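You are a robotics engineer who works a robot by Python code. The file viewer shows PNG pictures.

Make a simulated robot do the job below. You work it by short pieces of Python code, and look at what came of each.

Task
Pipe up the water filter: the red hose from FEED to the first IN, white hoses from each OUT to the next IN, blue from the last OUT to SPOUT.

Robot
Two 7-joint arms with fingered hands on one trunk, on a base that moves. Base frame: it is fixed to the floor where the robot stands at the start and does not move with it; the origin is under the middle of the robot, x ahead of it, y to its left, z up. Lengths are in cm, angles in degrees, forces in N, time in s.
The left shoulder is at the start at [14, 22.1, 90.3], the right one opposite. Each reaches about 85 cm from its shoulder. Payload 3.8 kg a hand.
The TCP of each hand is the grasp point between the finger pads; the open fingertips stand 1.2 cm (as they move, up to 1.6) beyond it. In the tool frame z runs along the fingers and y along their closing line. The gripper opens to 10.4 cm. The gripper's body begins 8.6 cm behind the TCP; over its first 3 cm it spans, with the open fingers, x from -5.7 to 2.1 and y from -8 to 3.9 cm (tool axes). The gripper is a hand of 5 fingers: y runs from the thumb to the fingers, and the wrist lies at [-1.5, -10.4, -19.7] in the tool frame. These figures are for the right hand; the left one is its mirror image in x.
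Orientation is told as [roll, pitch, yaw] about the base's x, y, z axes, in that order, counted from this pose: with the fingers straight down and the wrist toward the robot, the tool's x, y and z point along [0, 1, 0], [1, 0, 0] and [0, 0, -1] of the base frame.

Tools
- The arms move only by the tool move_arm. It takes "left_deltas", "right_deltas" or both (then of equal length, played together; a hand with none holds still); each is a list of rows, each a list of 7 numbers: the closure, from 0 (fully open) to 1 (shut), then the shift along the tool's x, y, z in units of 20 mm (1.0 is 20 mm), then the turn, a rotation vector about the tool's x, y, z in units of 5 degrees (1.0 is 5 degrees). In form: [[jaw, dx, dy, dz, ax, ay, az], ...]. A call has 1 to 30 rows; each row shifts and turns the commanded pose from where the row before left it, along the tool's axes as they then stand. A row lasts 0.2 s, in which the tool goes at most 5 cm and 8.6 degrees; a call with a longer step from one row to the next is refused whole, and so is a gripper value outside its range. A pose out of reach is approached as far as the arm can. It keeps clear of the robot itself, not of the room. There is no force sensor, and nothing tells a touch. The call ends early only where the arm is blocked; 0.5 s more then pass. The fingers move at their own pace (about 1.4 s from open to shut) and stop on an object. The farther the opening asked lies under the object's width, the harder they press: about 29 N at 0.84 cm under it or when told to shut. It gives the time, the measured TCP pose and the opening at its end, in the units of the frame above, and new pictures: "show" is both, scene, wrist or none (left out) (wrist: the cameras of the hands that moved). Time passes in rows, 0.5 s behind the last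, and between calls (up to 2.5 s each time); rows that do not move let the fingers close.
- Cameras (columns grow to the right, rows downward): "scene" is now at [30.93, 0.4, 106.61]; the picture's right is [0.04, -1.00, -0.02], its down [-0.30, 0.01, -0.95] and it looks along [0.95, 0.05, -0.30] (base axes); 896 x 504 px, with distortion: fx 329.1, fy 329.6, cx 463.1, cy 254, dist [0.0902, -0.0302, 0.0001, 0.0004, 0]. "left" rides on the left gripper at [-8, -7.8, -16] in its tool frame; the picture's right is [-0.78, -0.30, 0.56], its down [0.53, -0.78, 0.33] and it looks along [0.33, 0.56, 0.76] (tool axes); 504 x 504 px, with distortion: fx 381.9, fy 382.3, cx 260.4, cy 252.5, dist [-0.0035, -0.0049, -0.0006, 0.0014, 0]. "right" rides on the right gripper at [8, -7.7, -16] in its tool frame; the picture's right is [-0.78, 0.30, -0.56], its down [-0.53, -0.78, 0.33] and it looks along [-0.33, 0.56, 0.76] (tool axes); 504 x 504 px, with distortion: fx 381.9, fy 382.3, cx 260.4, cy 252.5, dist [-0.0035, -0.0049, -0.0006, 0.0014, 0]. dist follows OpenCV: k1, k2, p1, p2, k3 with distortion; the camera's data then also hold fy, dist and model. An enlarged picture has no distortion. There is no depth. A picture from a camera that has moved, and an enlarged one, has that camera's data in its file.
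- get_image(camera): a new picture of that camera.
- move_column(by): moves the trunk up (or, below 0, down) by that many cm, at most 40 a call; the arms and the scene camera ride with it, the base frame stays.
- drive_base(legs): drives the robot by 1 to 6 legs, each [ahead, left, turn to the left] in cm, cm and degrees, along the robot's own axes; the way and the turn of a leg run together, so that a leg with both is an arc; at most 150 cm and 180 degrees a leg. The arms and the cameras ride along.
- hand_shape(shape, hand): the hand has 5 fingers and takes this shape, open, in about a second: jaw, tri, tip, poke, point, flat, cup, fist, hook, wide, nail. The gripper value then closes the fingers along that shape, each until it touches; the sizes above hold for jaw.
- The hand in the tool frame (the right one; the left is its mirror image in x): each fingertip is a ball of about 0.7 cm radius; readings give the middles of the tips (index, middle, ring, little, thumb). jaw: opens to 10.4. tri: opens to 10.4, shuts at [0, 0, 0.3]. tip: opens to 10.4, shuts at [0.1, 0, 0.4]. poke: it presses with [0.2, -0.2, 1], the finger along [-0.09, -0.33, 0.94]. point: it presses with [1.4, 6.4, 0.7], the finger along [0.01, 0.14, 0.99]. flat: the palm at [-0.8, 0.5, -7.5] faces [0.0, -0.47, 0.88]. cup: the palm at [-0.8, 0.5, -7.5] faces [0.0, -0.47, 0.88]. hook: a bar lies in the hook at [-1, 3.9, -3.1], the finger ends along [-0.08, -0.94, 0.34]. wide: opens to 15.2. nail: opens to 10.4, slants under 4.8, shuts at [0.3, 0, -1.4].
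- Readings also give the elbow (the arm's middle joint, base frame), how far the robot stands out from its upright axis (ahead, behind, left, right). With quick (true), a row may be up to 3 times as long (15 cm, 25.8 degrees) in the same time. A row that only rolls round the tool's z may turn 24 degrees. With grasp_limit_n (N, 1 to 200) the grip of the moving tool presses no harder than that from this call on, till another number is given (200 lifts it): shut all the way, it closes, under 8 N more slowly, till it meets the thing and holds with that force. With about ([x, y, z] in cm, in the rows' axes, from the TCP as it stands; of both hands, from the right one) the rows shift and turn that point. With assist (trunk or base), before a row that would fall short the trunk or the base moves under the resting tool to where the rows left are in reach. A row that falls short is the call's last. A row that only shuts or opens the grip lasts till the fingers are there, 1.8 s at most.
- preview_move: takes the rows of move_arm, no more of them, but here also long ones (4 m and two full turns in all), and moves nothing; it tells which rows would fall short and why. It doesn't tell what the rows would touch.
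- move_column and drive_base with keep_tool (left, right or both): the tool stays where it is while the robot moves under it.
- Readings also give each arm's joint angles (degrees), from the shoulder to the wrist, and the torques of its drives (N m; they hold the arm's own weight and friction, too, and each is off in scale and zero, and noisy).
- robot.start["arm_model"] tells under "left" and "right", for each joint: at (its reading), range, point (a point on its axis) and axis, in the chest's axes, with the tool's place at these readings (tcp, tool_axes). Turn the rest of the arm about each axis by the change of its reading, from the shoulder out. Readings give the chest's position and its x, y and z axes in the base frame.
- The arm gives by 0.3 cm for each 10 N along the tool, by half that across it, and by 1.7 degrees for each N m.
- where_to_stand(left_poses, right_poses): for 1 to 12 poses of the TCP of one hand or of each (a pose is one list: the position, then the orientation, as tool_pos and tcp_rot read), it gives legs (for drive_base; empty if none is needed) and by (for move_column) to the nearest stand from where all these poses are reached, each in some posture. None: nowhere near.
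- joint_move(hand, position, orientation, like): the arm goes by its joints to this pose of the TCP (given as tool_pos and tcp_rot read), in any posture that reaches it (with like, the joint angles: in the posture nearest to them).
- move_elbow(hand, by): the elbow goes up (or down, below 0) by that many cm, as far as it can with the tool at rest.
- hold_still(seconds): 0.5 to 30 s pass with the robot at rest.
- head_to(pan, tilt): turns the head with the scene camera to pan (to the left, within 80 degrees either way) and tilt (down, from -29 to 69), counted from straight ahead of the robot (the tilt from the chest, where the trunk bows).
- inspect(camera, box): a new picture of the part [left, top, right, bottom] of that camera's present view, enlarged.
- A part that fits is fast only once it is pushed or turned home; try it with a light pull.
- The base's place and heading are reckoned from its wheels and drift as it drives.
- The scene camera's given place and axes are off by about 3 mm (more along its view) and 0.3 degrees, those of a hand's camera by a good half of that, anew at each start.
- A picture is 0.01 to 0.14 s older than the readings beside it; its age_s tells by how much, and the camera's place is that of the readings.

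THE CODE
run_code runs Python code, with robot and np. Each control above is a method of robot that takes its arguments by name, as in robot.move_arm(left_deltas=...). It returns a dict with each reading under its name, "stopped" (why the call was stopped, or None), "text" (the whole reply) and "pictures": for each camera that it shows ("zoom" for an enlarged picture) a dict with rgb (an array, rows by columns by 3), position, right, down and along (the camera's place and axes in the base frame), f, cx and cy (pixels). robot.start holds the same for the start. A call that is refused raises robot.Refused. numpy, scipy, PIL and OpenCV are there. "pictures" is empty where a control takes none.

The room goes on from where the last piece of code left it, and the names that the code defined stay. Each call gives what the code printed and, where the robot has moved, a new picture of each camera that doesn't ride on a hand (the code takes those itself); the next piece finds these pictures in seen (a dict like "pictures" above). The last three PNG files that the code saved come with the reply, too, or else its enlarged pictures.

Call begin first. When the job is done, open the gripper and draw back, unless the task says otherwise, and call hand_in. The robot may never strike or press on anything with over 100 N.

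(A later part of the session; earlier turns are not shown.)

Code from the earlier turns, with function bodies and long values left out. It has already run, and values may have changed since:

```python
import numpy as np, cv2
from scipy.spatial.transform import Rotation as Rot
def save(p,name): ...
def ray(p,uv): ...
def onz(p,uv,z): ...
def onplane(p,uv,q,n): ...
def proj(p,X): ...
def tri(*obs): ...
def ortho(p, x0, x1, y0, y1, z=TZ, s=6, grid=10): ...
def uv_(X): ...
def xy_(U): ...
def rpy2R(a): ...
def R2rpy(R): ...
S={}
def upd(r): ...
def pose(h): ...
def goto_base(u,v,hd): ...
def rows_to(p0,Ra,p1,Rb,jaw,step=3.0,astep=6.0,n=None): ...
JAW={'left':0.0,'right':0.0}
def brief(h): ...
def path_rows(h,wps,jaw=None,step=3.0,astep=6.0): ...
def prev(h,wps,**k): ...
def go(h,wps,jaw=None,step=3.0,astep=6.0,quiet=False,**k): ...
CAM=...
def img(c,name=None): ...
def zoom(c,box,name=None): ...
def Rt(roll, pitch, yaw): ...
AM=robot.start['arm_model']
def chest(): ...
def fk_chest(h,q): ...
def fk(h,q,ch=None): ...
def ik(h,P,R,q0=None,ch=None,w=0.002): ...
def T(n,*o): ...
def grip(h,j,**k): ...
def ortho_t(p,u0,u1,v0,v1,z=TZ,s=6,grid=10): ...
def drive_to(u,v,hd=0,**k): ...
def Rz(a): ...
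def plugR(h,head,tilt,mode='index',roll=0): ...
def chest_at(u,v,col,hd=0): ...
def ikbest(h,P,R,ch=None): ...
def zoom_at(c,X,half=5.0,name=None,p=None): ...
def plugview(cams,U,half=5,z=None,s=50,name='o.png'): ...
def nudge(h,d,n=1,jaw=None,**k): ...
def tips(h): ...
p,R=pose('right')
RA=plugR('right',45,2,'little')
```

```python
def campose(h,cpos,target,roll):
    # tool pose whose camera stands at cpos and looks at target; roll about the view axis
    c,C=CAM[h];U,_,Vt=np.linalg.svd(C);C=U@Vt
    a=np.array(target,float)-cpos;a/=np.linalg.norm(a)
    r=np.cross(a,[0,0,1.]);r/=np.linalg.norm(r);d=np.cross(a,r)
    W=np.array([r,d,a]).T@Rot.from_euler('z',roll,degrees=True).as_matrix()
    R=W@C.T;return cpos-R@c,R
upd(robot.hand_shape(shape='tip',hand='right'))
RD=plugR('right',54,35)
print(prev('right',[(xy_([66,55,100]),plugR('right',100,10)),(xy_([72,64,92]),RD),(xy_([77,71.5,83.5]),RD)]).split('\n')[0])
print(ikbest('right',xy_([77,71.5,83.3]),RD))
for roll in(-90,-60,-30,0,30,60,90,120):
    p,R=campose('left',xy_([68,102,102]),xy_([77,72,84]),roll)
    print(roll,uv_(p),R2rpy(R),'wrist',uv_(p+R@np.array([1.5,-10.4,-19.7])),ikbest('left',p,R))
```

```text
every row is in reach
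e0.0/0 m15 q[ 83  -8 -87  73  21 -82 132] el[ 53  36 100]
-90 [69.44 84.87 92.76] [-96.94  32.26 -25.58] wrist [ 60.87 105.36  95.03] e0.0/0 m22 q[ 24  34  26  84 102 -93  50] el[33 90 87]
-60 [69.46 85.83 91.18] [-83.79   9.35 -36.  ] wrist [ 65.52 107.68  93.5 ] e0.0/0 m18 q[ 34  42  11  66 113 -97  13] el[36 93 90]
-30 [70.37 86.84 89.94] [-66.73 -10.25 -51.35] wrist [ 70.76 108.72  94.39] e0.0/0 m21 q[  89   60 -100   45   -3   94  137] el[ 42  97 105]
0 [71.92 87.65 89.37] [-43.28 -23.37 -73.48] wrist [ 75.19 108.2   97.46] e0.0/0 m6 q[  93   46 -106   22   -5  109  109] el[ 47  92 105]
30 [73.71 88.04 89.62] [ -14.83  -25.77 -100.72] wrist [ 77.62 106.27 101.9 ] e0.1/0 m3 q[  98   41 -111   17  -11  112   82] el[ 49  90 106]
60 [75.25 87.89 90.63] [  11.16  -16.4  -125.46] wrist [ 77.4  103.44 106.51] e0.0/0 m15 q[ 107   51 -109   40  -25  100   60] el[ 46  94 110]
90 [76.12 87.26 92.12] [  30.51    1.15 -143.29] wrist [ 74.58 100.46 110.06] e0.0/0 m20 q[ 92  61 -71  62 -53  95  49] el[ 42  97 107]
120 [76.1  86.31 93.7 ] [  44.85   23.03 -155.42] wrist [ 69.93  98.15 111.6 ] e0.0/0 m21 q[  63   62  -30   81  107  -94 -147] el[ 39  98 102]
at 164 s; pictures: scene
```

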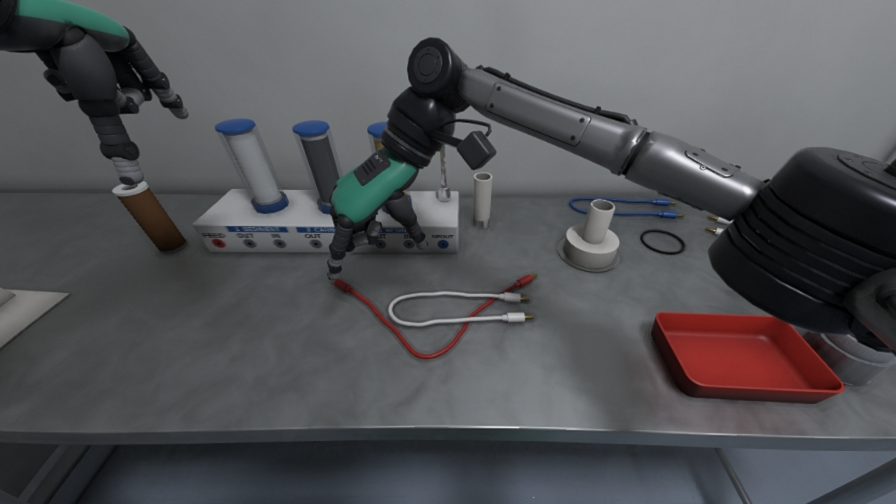

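```python
CMD={}
def sync(h=None):
    for k in([h] if h else['left','right']): CMD[k]=pose(k);NF[k]=1
NF={};sync()
def apply_rows(p,R,rows):
    p=p.copy();R=R.copy()
    for r in rows:
        p=p+R@(np.array(r[1:4])*2.0);R=R@Rot.from_rotvec(np.radians(np.array(r[4:7])*5)).as_matrix()
    return p,R
def after(h,rows,r,free=True):
    p,R=apply_rows(*CMD[h],rows);m,M=pose(h)
    e=m-p;ea=Rot.from_matrix(M@R.T).as_rotvec()
    if r.get('stopped') or (free and(np.linalg.norm(e)>0.6 or np.degrees(np.linalg.norm(ea))>2)):
        print('resync',h,uv_(e),np.degrees(ea));sync(h);return
    if free:
        NF[h]+=1;g=max(1/NF[h],0.2);p=p+g*e;R=Rot.from_rotvec(g*ea).as_matrix()@R
    CMD[h]=(p,R)
def path_rows(h,wps,jaw=None,step=3.0,astep=6.0):
    p,R=CMD[h];jaw=JAW[h] if jaw is None else jaw;rows=[]
    for q,Q in wps:
        q=p if q is None else np.array(q,float);Q=R if Q is None else Q
        rows+=rows_to(p,R,q,Q,jaw,step,astep);p,R=q,Q
    return rows
def go(h,wps,jaw=None,step=3.0,astep=6.0,quiet=False,free=True,**k):
    if jaw is not None: JAW[h]=jaw
    rows=path_rows(h,wps,None,step,astep)
    for i in range(0,len(rows),30):
        r=upd(robot.move_arm(**{h+'_deltas':rows[i:i+30]},**k));after(h,rows[i:i+30],r,free)
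        if r.get('stopped'): break
    if not quiet: brief(h)
    return r
def nudge(h,d,step=0.5,free=True,quiet=True,**k):
    p,R=CMD[h];return go(h,[(p+xy_(d),R)],step=step,free=free,quiet=quiet,**k)
def prev(h,wps):
    rows=path_rows(h,wps,step=10,astep=20)
    return robot.preview_move(**{h+'_deltas':rows})['text'].split('\n')[0]
def tcp_for(C,R,off=(0.05,0,0.37)): return np.array(C)-R@np.array(off)
go('right',[(xy_([66,55,100]),plugR('right',110,10)),(xy_([72,64,92]),RD)],jaw=0.62)
go('right',[(tcp_for(xy_([76.8,71.3,87]),RD),RD)],step=1.5)
Zs=plugview(['right','scene'],[77,72]);img('right','r.png')
```

```text
right uvz [72.22 63.98 91.96] rpy [34.6, 0.2, -55.1] w 3.99 elbow [ 55.05  27.6  113.47] q [111.3, 7.9, -101.1, 102.1, 48.1, -84.2, 149.1] t 172.4
right uvz [76.69 70.94 87.07] rpy [35.0, -0.1, -55.0] w 3.99 elbow [ 54.73  34.87 106.63] q [97.8, -6.2, -97.1, 77.1, 37.8, -79.9, 140.4] t 174.1
at 174 s; pictures: scene, o.png, r.png
```

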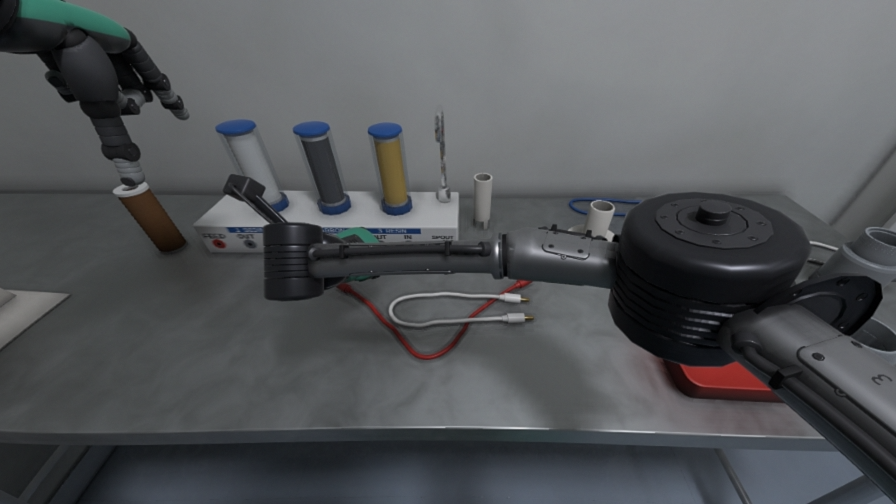

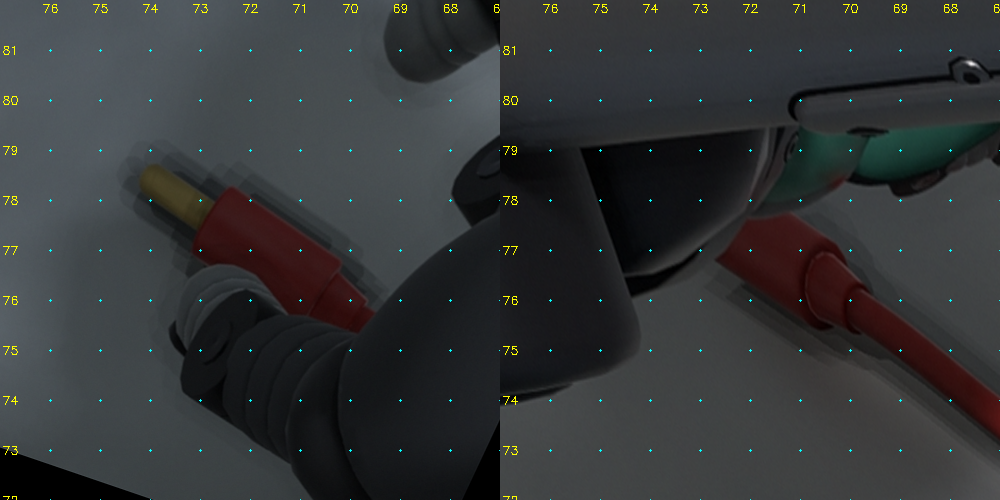

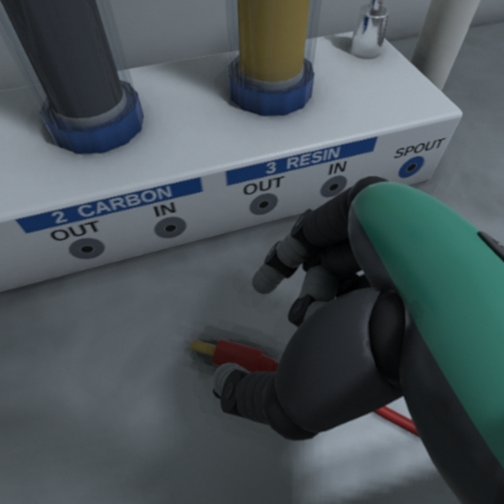

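```python
go('right',[(tcp_for(xy_([76.72,71.35,83.5]),RD),RD)],jaw=0.7,step=0.8)
for i in range(5):
    nudge('right',[0,0,-0.15],free=False);t=tips('right');print(uv_(CMD['right'][0]),uv_(pose('right')[0]),t[[0,4],2],S['right_joint torques'])
img('right','r.png');zoom('right',[160,250,310,400],'z0.png')
```

```text
right uvz [76.47 71.08 83.6 ] rpy [35.1, -0.1, -55.2] w 2.89 elbow [ 54.21  34.86 102.43] q [88.7, -6.3, -93.0, 75.5, 28.2, -80.9, 137.7] t 175.5
[76.55 71.13 83.58] [76.51 71.07 83.55] [83.2 83.4] [13.55, -2.95, 8.59, 1.71, -0.99, 0.14, 0.07]
[76.55 71.13 83.43] [76.5  71.17 83.38] [83.04 83.23] [13.49, -2.75, 8.46, 1.97, -1.01, -0.05, 0.09]
[76.55 71.13 83.28] [76.61 71.17 83.34] [83.   83.19] [13.68, -2.7, 8.65, 2.05, -0.87, 0.11, 0.06]
[76.55 71.13 83.13] [76.48 71.1  83.09] [82.75 82.94] [12.58, -2.39, 7.66, 1.77, -0.6, 0.08, 0.02]
[76.55 71.13 82.98] [76.47 71.09 83.04] [82.7  82.89] [11.83, -1.98, 7.04, 2.02, -0.12, 0.04, -0.1]
at 178 s; pictures: scene, r.png, z0.png
```

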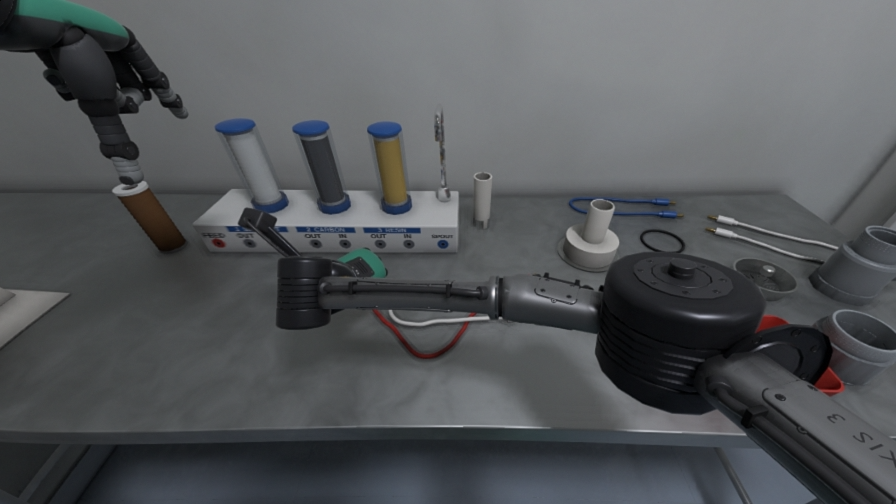

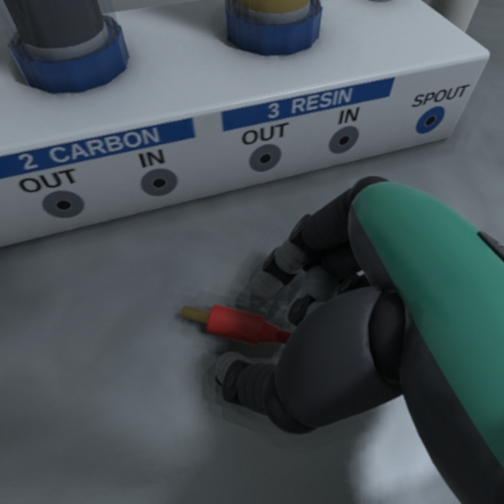

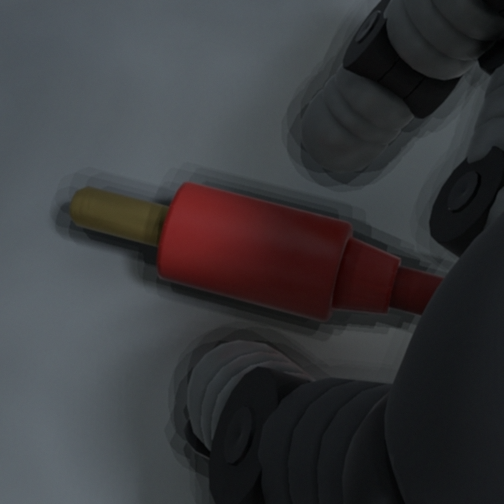

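```python
nudge('right',[0,0,0.32],free=False)
ims=[]
def snap(h,box=None):
    box=box or([160,250,310,400] if h=='right' else [200,250,350,400])
    z=zoom(h,box);print(S['clock'],S[h+'_width'],S[h+'_fingertips'][0],S[h+'_fingertips'][4]);return z
def bright(a,g=1.6): return np.clip(a.astype(float)*g,0,255).astype(np.uint8)
grip('right',1.0,grasp_limit_n=10);ims.append(snap('right')['rgb'])
nudge('right',[0,0,3],step=0.8);ims.append(snap('right')['rgb'])
upd(robot.hold_still(seconds=10));ims.append(snap('right')['rgb'])
save(bright(np.hstack(ims)),'a.png')
```

```text
180.9 1.44 [0.13, 1.29, 0.29] [0.06, -1.14, 0.22]
182.1 1.41 [0.17, 1.21, 0.29] [0.06, -1.14, 0.22]
192.2 1.36 [0.06, 1.29, 0.37] [0.06, -1.14, 0.22]
at 192 s; pictures: scene, a.png
```

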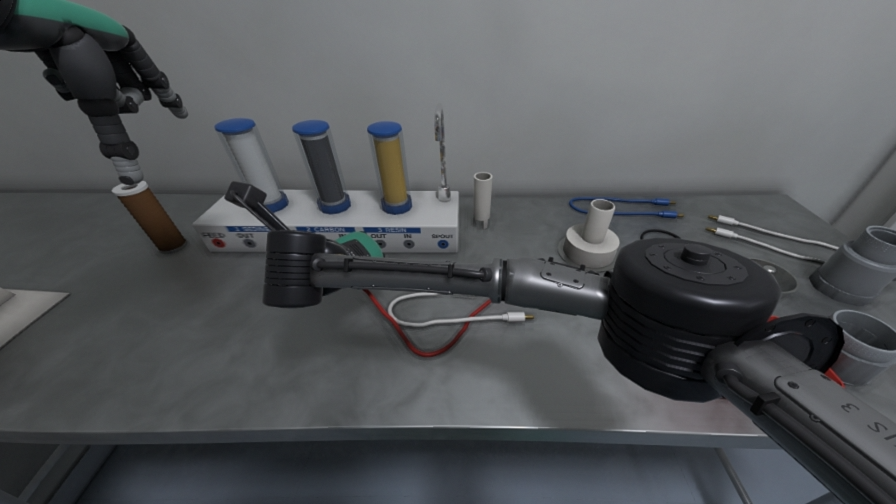

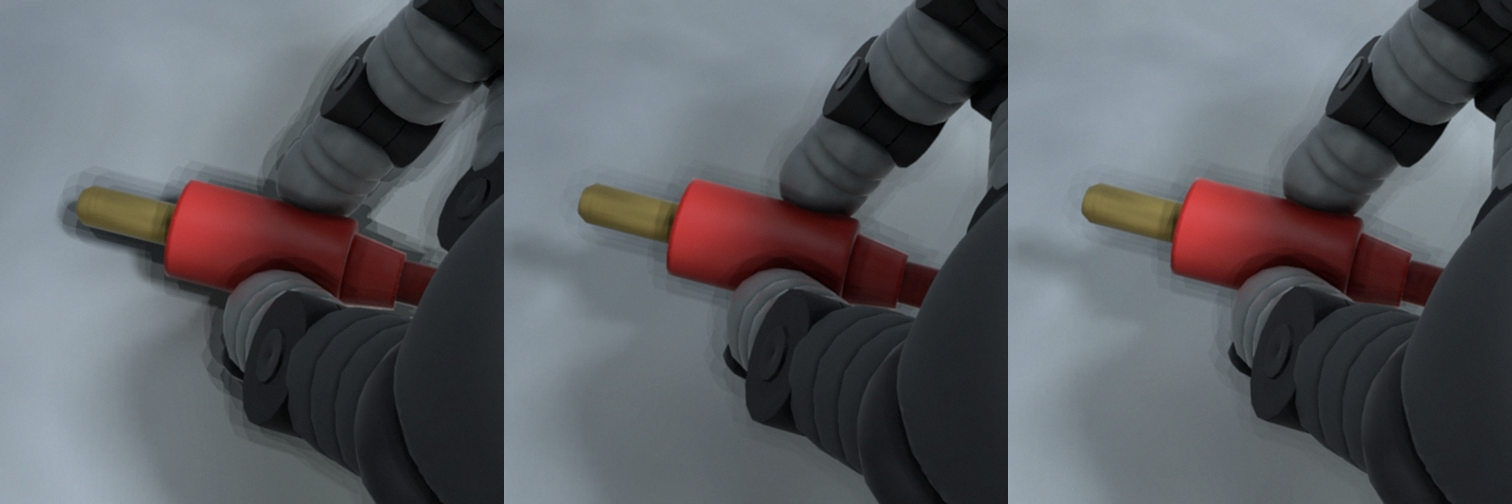

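```python
def ikq(h,P,R,ch=None,starts=None):
    best=None;rg=np.array(AM[h]['range'])
    for q0 in starts or([80,40,-80,80,30,-70,130],):
        q,e,a=ik(h,P,R,q0,ch,w=0.004);m=np.min(np.minimum(q-rg[:,0],rg[:,1]-q))
        sc=e+a*.3-min(m,20)*0.01
        if best is None or sc<best[0]: best=(sc,q,e,a,m)
    return best[1:]
for bv in(50,38):
  ch=chest_at(19,bv,15)
  for v in(72,80,88):
    s=''
    for hd in(20,35,50,65):
        for tl in(30,):
            q,e,a,m=ikq('left',xy_([76,v,83.3]),plugR('left',hd,tl),ch);s+=' hd%d:e%.1f m%d'%(hd,e+a*.3,m)
    print(bv,v,s)
for U,hd in[([76,78,85],54),([76,82,85],54),([76,80,85],40),([78,76,85],35),([80,72,85],30)]:
    print(U,hd,prev('right',[(xy_(U),plugR('right',hd,35))])[:90])
```

```text
50 72  hd20:e2.6 m1 hd35:e7.1 m1 hd50:e7.6 m1 hd65:e5.8 m1
50 80  hd20:e0.0 m1 hd35:e4.1 m1 hd50:e7.7 m1 hd65:e5.6 m1
50 88  hd20:e0.0 m6 hd35:e0.0 m1 hd50:e4.4 m1 hd65:e5.8 m1
38 72  hd20:e0.0 m1 hd35:e2.1 m1 hd50:e6.3 m1 hd65:e6.1 m1
38 80  hd20:e0.0 m11 hd35:e0.0 m1 hd50:e2.3 m1 hd65:e4.8 m1
38 88  hd20:e0.0 m20 hd35:e0.0 m10 hd50:e0.0 m2 hd65:e0.8 m1
[76, 78, 85] 54 every row is in reach
[76, 82, 85] 54 right hand would fall short: row 2 (row 2: joint 2 at its end (1 is at the shoulder); shor
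[76, 80, 85] 40 right hand would fall short: row 1 (row 1: joint 2 at its end (1 is at the shoulder); shor
[78, 76, 85] 35 right hand would fall short: row 1 (row 1: joint 2 at its end (1 is at the shoulder); shor
[80, 72, 85] 30 right hand would fall short: row 2 (row 2: joint 2 at its end (1 is at the shoulder); shor
at 192 s; pictures: scene
```

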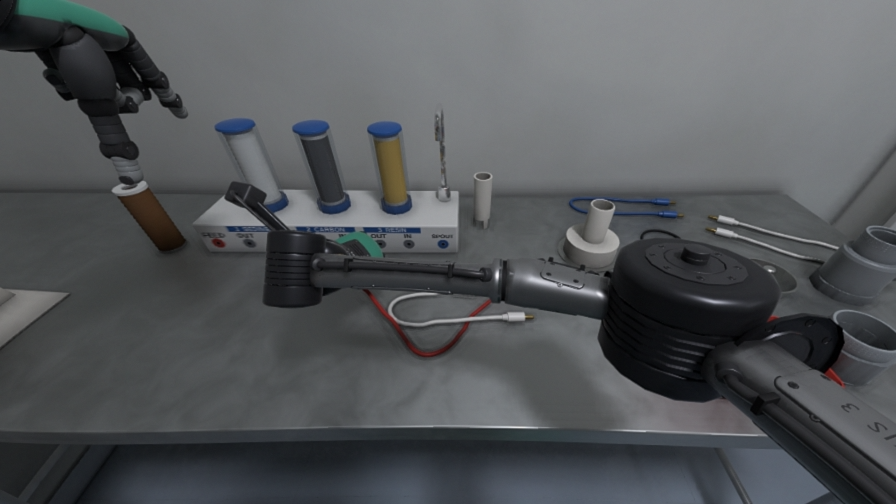

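```python
FLIP=[80,40,-80,80,-140,85,-30]
for bv in(50,38):
  ch=chest_at(19,bv,15)
  for v in(72,80,95):
    s=''
    for hd in(0,20,35,55):
        q,e,a,m=ikq('left',xy_([76,v,83.3]),plugR('left',hd,30),ch,[FLIP]);s+='\n    hd%d:e%.1f m%d %s %s'%(hd,e+a*.3,m,np.round(q).astype(int),np.round(uv_(fk('left',q,ch)[2][3])))
    print(bv,v,s)
```

```text
50 72 
    hd0:e0.0 m5 [  84   43  -84  108 -146  110  -22] [ 48.  90. 102.]
    hd20:e0.0 m1 [  97   33  -98   95 -127  114   -1] [ 52.  86. 106.]
    hd35:e0.0 m1 [ 103   26 -106   84 -111  114   11] [ 53.  82. 108.]
    hd55:e0.0 m1 [ 106   16 -114   66  -94  114   21] [ 55.  78. 110.]
50 80 
    hd0:e0.0 m13 [  83   56  -83  111 -147  102  -28] [ 44.  95. 103.]
    hd20:e0.0 m1 [  86   46  -86  100 -139  114  -12] [ 48.  91. 103.]
    hd35:e0.0 m1 [  99   39 -101   89 -121  114    3] [ 50.  88. 107.]
    hd55:e0.0 m1 [ 105   29 -111   72 -102  114   16] [ 53.  84. 109.]
50 95 
    hd0:e0.0 m18 [  80   74  -81  106 -146   83  -40] [ 36.  99. 105.]
    hd20:e0.0 m15 [  82   64  -80   98 -143  100  -27] [ 40.  97. 104.]
    hd35:e0.0 m5 [  83   56  -79   89 -140  109  -18] [ 44.  95. 103.]
    hd55:e0.0 m1 [  93   47  -92   72 -126  114   -3] [ 48.  91. 105.]
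38 72 
    hd0:e0.0 m17 [  82   62  -82  111 -147   97  -31] [ 41.  84. 104.]
    hd20:e0.0 m3 [  83   51  -81  101 -142  112  -17] [ 45.  81. 103.]
    hd35:e0.0 m1 [  95   44  -95   90 -127  114   -2] [ 49.  78. 106.]
    hd55:e0.0 m1 [ 103   34 -108   74 -107  114   12] [ 52.  74. 109.]
38 80 
    hd0:e0.0 m17 [  81   71  -81  108 -146   87  -38] [ 37.  87. 105.]
    hd20:e0.0 m11 [  82   61  -80  100 -143  103  -24] [ 42.  84. 104.]
    hd35:e0.0 m2 [  83   53  -79   90 -140  112  -15] [ 45.  82. 103.]
    hd55:e0.0 m1 [  97   44  -98   73 -120  114    2] [ 49.  78. 106.]
38 95 
    hd0:e0.0 m22 [  80   81  -80   93 -141   67  -52] [ 33.  89. 107.]
    hd20:e0.0 m21 [  81   72  -79   87 -142   85  -38] [ 37.  87. 105.]
    hd35:e0.0 m19 [  83   64  -79   78 -141   96  -30] [ 41.  85. 104.]
    hd55:e0.0 m9 [  85   52  -78   60 -139  106  -21] [ 45.  81. 104.]
at 192 s; pictures: none, as the robot has not moved
```

```python
go('right',[(tcp_for(xy_([76.5,77.5,84.5]),RD),RD)],step=1.0)
go('right',[(tcp_for(xy_([76.5,77.5,83.05]),RD),RD)],step=0.6)
snap('right')
grip('right',0.68)
nudge('right',[0,0,5],step=1.5)
Zs=plugview(['right'],[77,78],name='o1.png')
go('right',[(xy_([70,62,97]),RD),(xy_([66,45,100]),plugR('right',90,10))])
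```

```text
right uvz [76.35 77.25 84.72] rpy [35.0, 0.0, -55.1] w 1.36 elbow [ 51.54  41.81 102.55] q [87.7, -20.3, -90.3, 57.8, 27.3, -78.8, 133.8] t 194.0
right uvz [76.43 77.18 83.5 ] rpy [35.0, 0.0, -55.1] w 1.36 elbow [ 51.15  42.18 101.86] q [86.4, -20.7, -91.1, 56.5, 26.3, -77.6, 134.3] t 195.1
195.1 1.36 [0.06, 1.29, 0.37] [0.06, -1.14, 0.22]
right uvz [ 65.96  44.9  100.12] rpy [10.2, 0.0, -19.1] w 3.57 elbow [ 47.97   8.99 110.42] q [103.6, 47.4, -72.4, 126.9, 67.2, -88.7, 81.2] t 201.6
at 202 s; pictures: scene, o1.png
```

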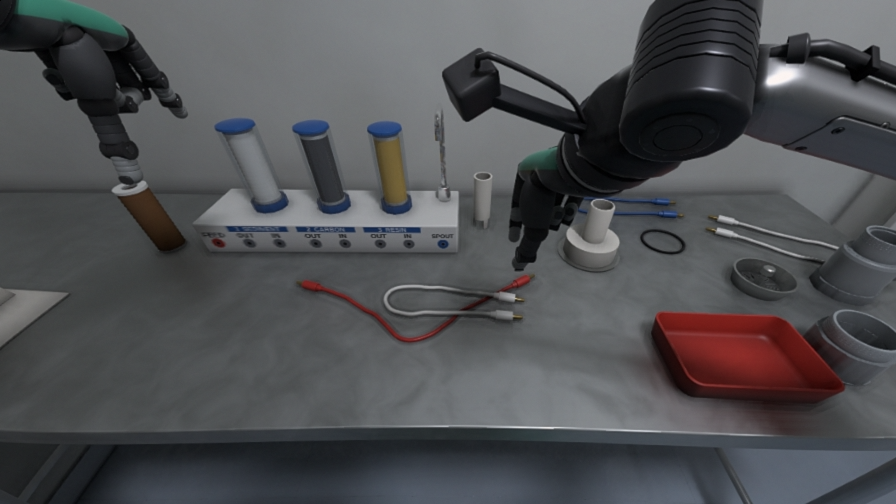

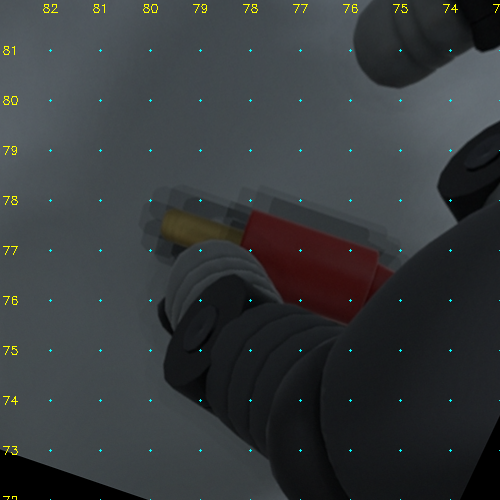

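```python
RW=plugR('right',-95,15,'little')
RC=plugR('left',72,20,'little')
print(prev('right',[(xy_([72,44,92]),RW),(xy_([72,45,83.5]),RW)]))
print(prev('left',[(xy_([72,82,100]),RC),(xy_([76.7,76.7,83.5]),RC),(xy_([72,100,85]),plugR('left',60,20,'little')),(xy_([76,95.5,85]),plugR('left',0,20,'little')),(xy_([84.5,95.5,85]),plugR('left',0,20,'little'))]))
print(ikq('left',xy_([84.5,95.5,85]),plugR('left',0,20,'little'),None,[[72,61,-64,104,72,-56,-2]]))
go('right',[(xy_([72,43,90]),RW)],jaw=0.68)
go('left',[(xy_([72,82,100]),RC),(xy_([76,79,90]),RC)],jaw=0.68)
Zs=plugview(['right','scene'],[71,46],name='o1.png')
Zs=plugview(['left','scene'],[77,77],name='o2.png')
```

```text
every row is in reach
left hand would fall short: row 11 (row 11: the arm is stretched; short by 1.0 cm and 0.0 degrees; the last pose is in reach with the trunk moved by -5.0 cm; with assist the robot looks for a place from which the rows are in reach)
(array([  91.66,   35.82,  -46.75,   11.91,   93.25,  -90.36, -124.22]), np.float64(0.5760694512185293), np.float64(0.8206078366599403), np.float64(9.909730107966272))
right uvz [72.07 42.92 89.99] rpy [-15.2, 0.1, -23.9] w 3.57 elbow [ 52.35  15.82 109.5 ] q [102.8, 31.9, -90.0, 110.1, 52.0, -98.3, 75.6] t 203.1
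left uvz [76.08 79.05 89.93] rpy [20.0, -0.1, -36.9] w 3.06 elbow [ 39.37  98.34 109.87] q [103.5, 67.1, -92.3, 113.4, 55.2, -65.4, 29.3] t 205.6
at 206 s; pictures: scene, o1.png, o2.png
```

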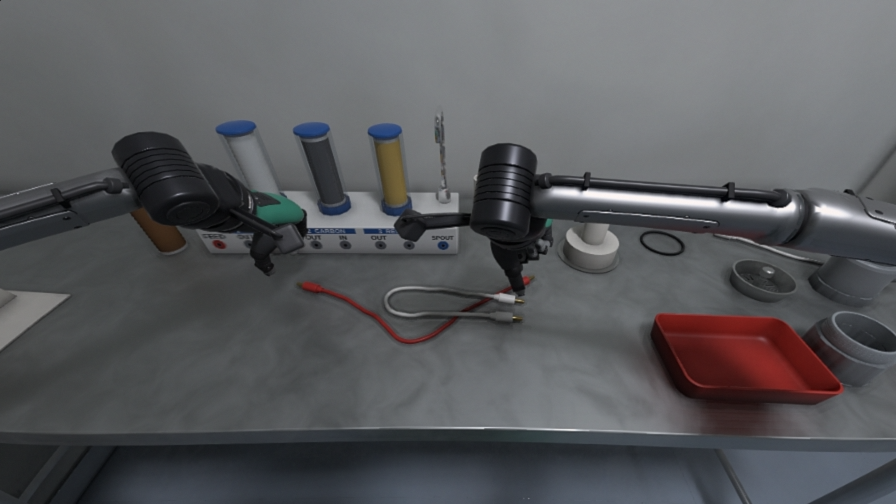

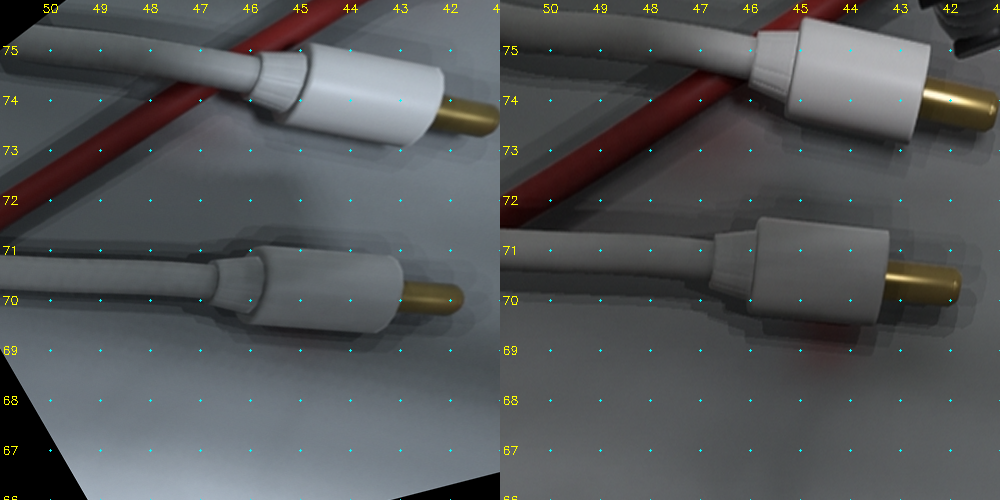

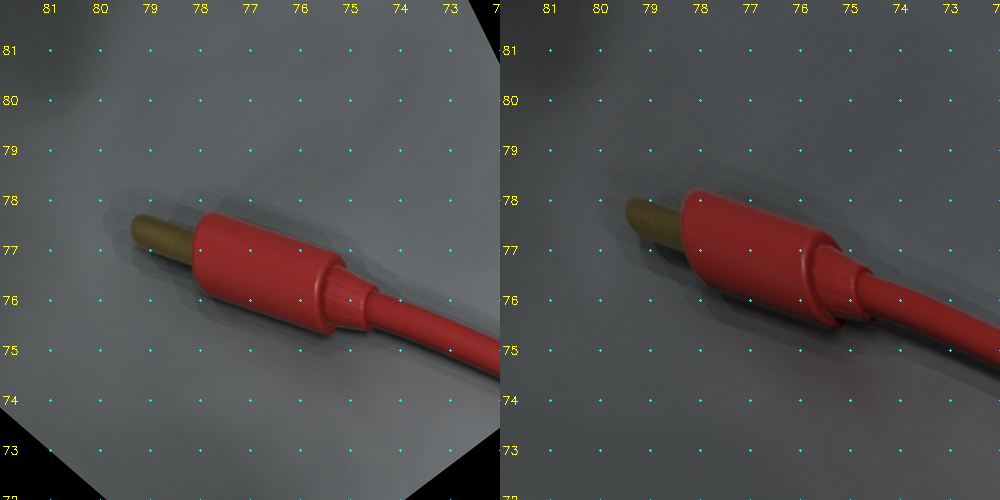

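```python
def pick(h,U,R,zc=82.98,jaw=0.74,force=12,probe=True):
    off=(0.05 if h=='right' else -0.05,0,0.35)
    go(h,[(tcp_for(xy_([U[0],U[1],86.0]),R,off),R)],jaw=jaw,step=1.5,quiet=True)
    go(h,[(tcp_for(xy_([U[0],U[1],zc+0.3]),R,off),R)],step=0.7,quiet=True);print(S[h+'_joint torques'])
    go(h,[(tcp_for(xy_([U[0],U[1],zc]),R,off),R)],step=0.3,free=False);print(S[h+'_joint torques'],tips(h)[[0,4]])
    a=snap(h)['rgb']
    grip(h,1.0,grasp_limit_n=force);b=snap(h)['rgb']
    return bright(np.hstack([a,b]),1.4)
RW=plugR('right',-94,15,'little')
a=pick('right',[70.25,44.5],RW,jaw=0.76)
RC=plugR('left',70,20,'little')
b=pick('left',[76.5,76.35],RC,jaw=0.72)
save(np.vstack([a,b]),'a.png')
```

```text
[12.9, 0.09, 9.26, 1.36, -0.82, -0.1, 0.12]
right uvz [70.24 44.51 83.4 ] rpy [-14.9, 0.1, -22.8] w 2.34 elbow [ 52.96  16.89 106.58] q [97.3, 29.6, -95.6, 111.1, 45.4, -95.0, 81.6] t 208.4
[12.95, 0.45, 9.46, 0.84, -0.76, -0.16, 0.07] [[72.07 44.29 83.06]
 [68.26 44.54 83.08]]
208.4 2.34 [-0.01, 1.85, 0.35] [-0.02, -1.97, 0.34]
209.9 1.15 [0.09, 1.29, 0.41] [-0.01, -1.11, 0.28]
[16.94, 0.61, 8.08, -0.25, -0.38, 0.26, 0.0]
left uvz [76.24 76.2  83.27] rpy [20.0, 0.1, -38.9] w 2.71 elbow [ 41.22  97.25 107.65] q [98.7, 62.7, -97.1, 112.2, 46.9, -60.2, 35.8] t 213.1
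[16.78, 0.23, 7.65, -0.2, -0.35, 0.23, 0.06] [[78.39 75.61 82.76]
 [74.04 77.07 82.95]]
213.1 2.71 [-0.01, 2.22, 0.53] [-0.05, -2.37, 0.33]
213.9 0.76 [-0.09, 1.17, 0.51] [0.05, -1.55, 0.31]
at 214 s; pictures: scene, a.png
```

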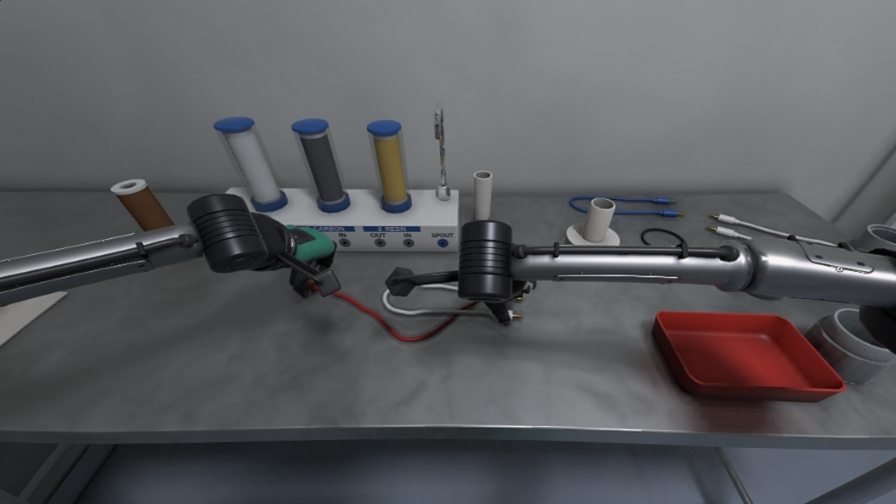

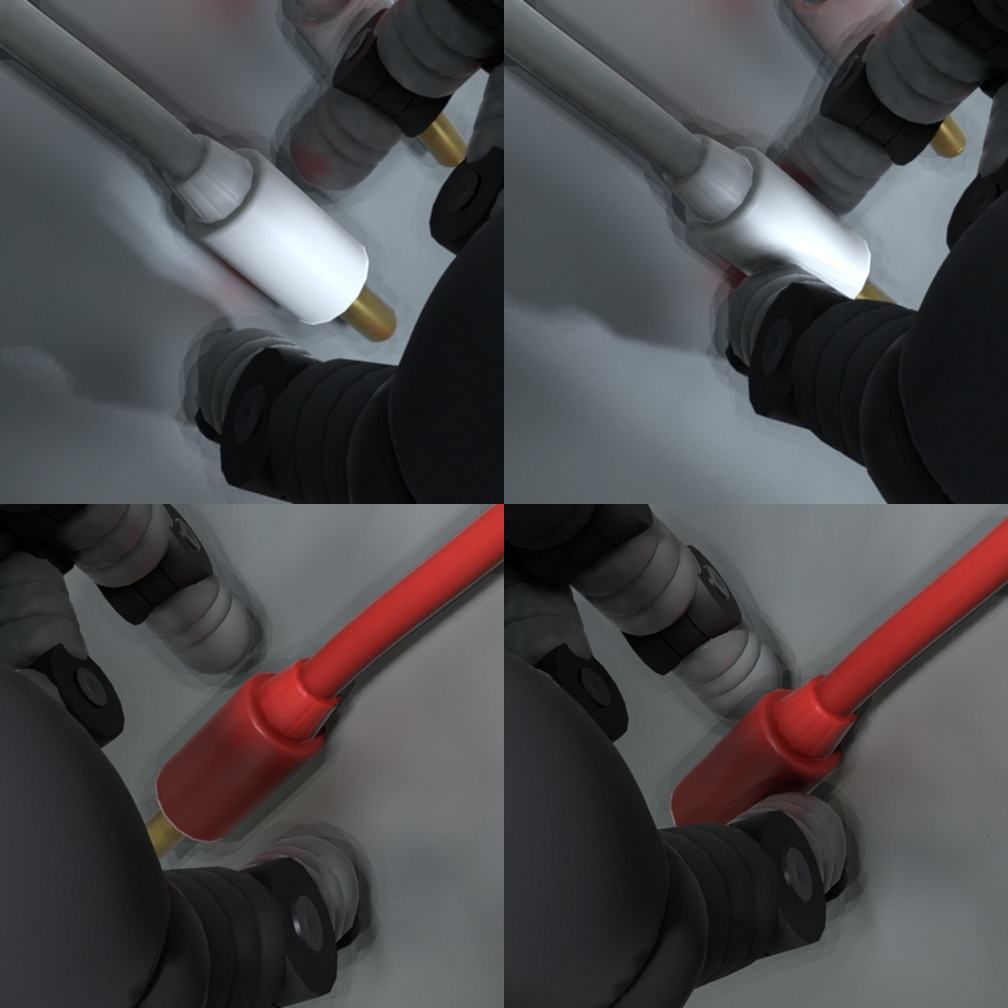

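```python
nudge('right',[0,0,2.5],step=0.8)
nudge('left',[0,0,1.5],step=0.6);a=snap('left')['rgb']
p,R=CMD['left']
go('left',[(xy_([74,90,84.8]),plugR('left',80,20,'little'))],step=1.0);b=snap('left')['rgb'];c=snap('right')['rgb']
save(bright(np.hstack([a,b,c]),1.4),'a.png')
```

```text
216.5 0.53 [-0.15, 0.99, 0.54] [0.05, -1.55, 0.31]
left uvz [73.98 90.06 84.7 ] rpy [19.9, 0.0, -29.0] w 0.53 elbow [ 33.61 101.23 107.84] q [97.3, 79.8, -93.1, 111.5, 52.0, -56.7, 27.0] t 220.4
220.4 0.53 [-0.15, 0.99, 0.54] [0.05, -1.55, 0.31]
220.4 0.96 [0.06, 1.22, 0.43] [0.17, -1.13, 0.33]
at 220 s; pictures: scene, a.png
```

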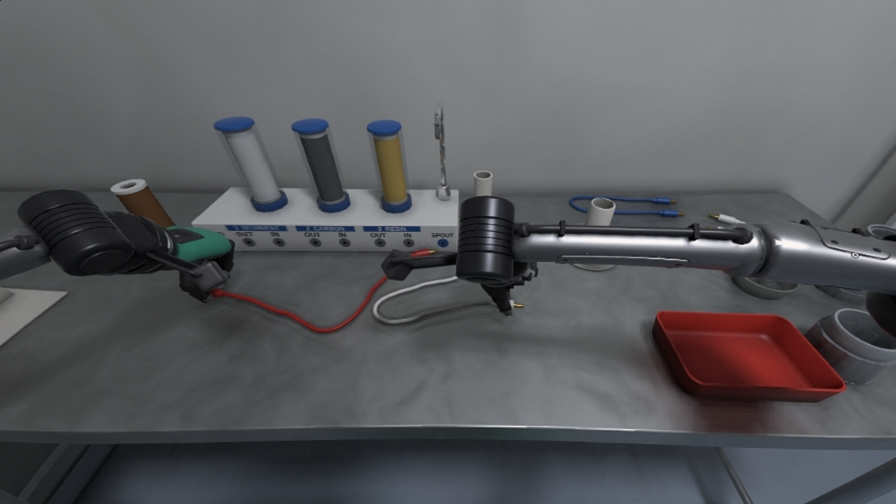

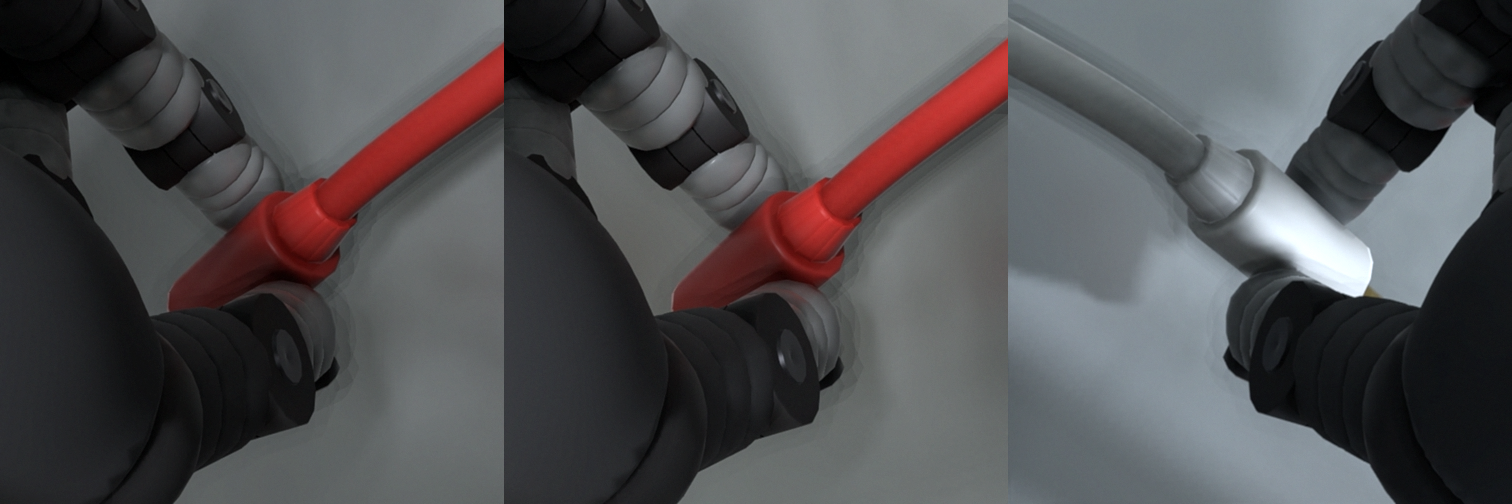

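```python
def release(h,jaw=0.7,up=5):
    j0=1-(S[h+'_width']+0.3)/10.4
    upd(robot.move_arm(**{h+'_deltas':[[jaw,0,0,0,0,0,0]]}));JAW[h]=jaw
    if up: nudge(h,[0,0,up],step=1.2)
go('right',[(xy_([70.3,37,84.5]),RW),(xy_([70.3,37,83.4]),RW)],step=1.0)
release('right',0.72)
go('right',[(xy_([66,30,98]),RW)])
go('left',[(xy_([68,96,84.6]),plugR('left',75,20,'little')),(xy_([70,98,84.6]),plugR('left',40,20,'little')),(xy_([76,97,84.4]),plugR('left',10,20,'little'))],step=1.0,astep=4);a=snap('left')['rgb']
save(bright(a,1.4),'a.png')
```

```text
right uvz [70.34 37.01 83.43] rpy [-15.1, 0.1, -23.3] w 0.96 elbow [ 49.33  10.57 106.65] q [96.7, 43.8, -95.3, 118.4, 43.6, -91.0, 76.6] t 222.9
right uvz [65.94 29.98 98.14] rpy [-15.0, 0.1, -23.2] w 2.84 elbow [ 42.97   4.75 111.81] q [110.8, 60.8, -82.5, 130.6, 63.3, -99.7, 64.2] t 227.7
left uvz [76.05 96.98 84.3 ] rpy [19.9, -0.1, -98.7] w 0.54 elbow [ 36.85  99.72 107.87] q [94.6, 72.4, -90.7, 66.7, 130.8, -65.7, -104.3] t 233.3
233.3 0.54 [-0.19, 0.98, 0.44] [-0.04, -1.51, 0.3]
at 233 s; pictures: scene, a.png
```

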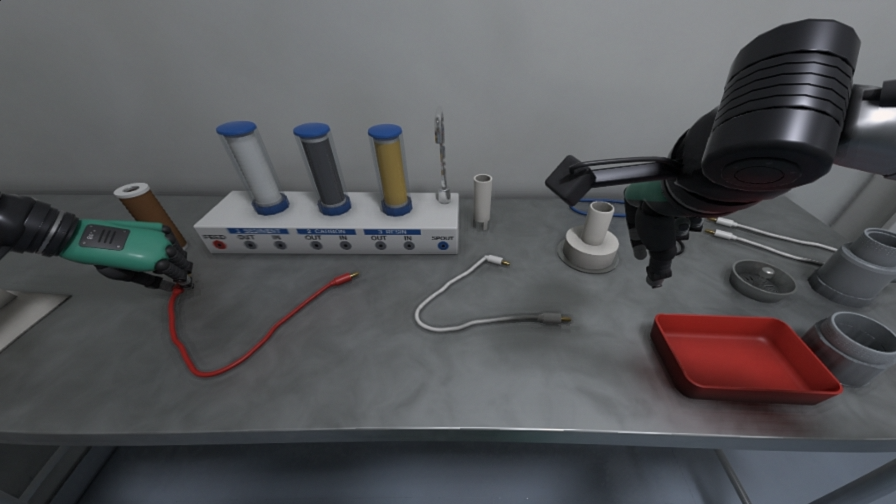

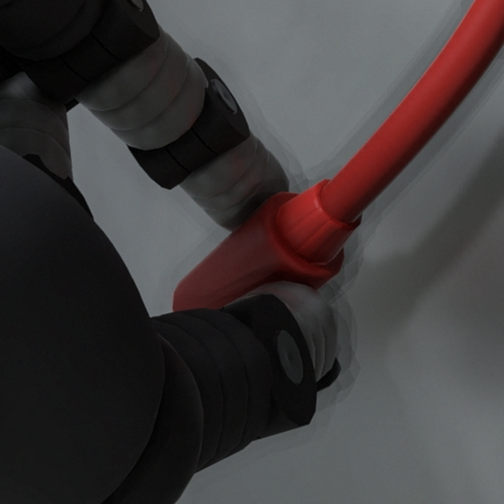

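```python
go('left',[(xy_([78,95,84.2]),plugR('left',0,20,'little')),(xy_([78,95,83.35]),plugR('left',0,20,'little'))],step=0.6,astep=3)
release('left',0.7,up=7)
RB=plugR('left',25,35)
print(prev('left',[(xy_([72,90,100]),plugR('left',90,5,'little')),(xy_([74,92,95]),plugR('left',-30,20)),(xy_([76,94,90]),RB)]))
go('left',[(xy_([72,90,100]),plugR('left',90,5,'little')),(xy_([74,92,95]),plugR('left',-30,20)),(xy_([76,94,89]),RB)])
Zs=plugview(['left','scene'],[77,95],name='o2.png');img('left','l.png')
```

```text
left uvz [77.97 95.   83.33] rpy [20.0, -0.1, -109.0] w 0.88 elbow [ 40.71  97.73 107.23] q [96.8, 63.7, -94.7, 56.1, 135.0, -72.6, -115.0] t 235.0
every row is in reach
left uvz [75.93 94.13 88.95] rpy [-35.1, -0.1, 96.3] w 3.15 elbow [ 41.72  97.16 109.49] q [104.8, 61.4, -101.6, 100.9, 45.7, -103.4, 164.3] t 246.5
at 247 s; pictures: scene, o2.png, l.png
```

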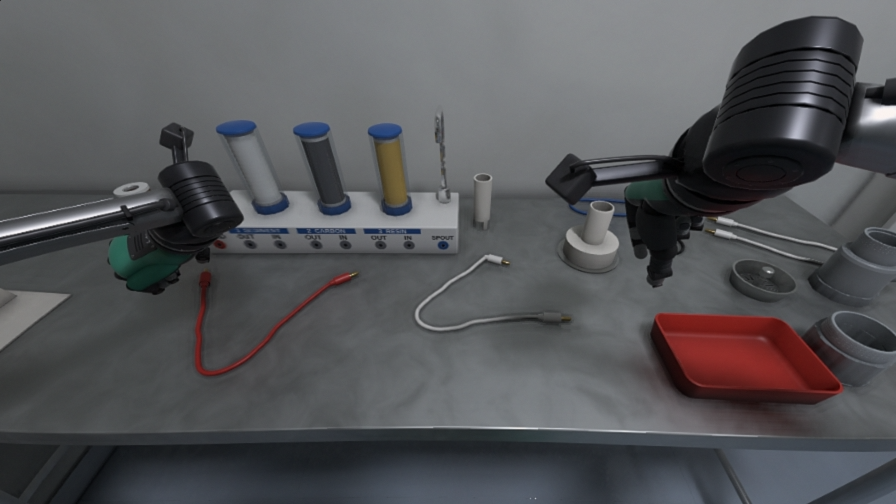

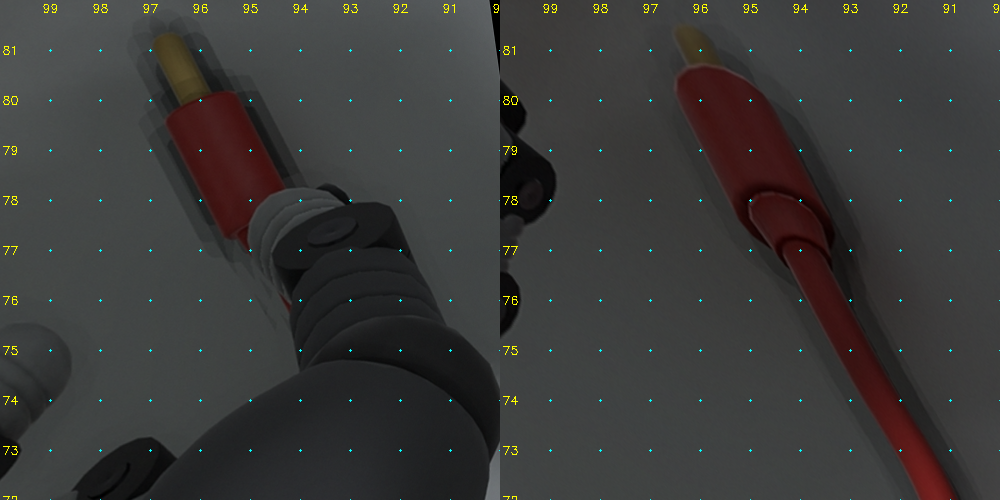

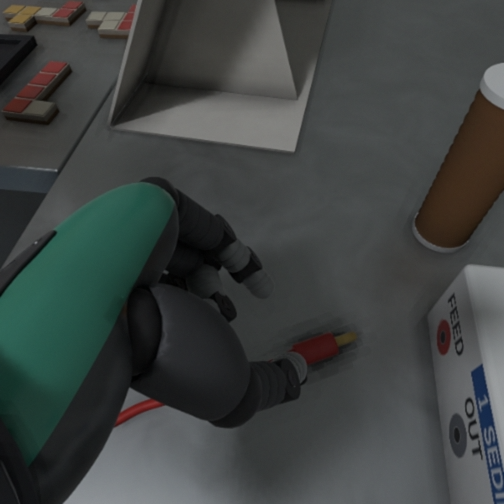

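```python
print(S['left_fingertips'])
RB=plugR('left',28,35,roll=2)
print(prev('left',[(xy_([78.45,95.2,83.4]),RB)]))
b=pick('left',[78.45,95.2],RB,zc=83.15,jaw=0.72,force=10)
nudge('left',[0,0,2.0],step=0.6);c=bright(snap('left')['rgb'],1.4)
save(np.hstack([b,c]),'a.png')
```

```text
[[-0.09, 2.29, 0.36], [0.81, -0.51, -4.73], [2.48, -0.71, -5.51], [3.52, -0.92, -6.12], [0.02, -2.38, 0.26]]
every row is in reach
[19.15, 0.06, 7.26, -1.16, -0.55, -0.29, 0.02]
left uvz [78.1  94.99 83.44] rpy [-34.8, -2.0, 98.9] w 2.57 elbow [ 44.9   95.24 107.8 ] q [100.3, 54.6, -105.0, 89.7, 44.6, -98.7, 167.2] t 249.1
[19.68, 0.54, 7.12, -1.04, -0.6, -0.32, 0.04] [[77.31 96.95 83.15]
 [79.22 93.14 83.23]]
249.1 2.57 [0.03, 2.09, 0.42] [-0.02, -2.17, 0.18]
250.6 0.91 [-0.25, 1.03, 0.44] [-0.02, -1.35, 0.3]
251.9 0.75 [-0.25, 1.03, 0.44] [-0.14, -1.28, 0.37]
at 252 s; pictures: scene, a.png
```

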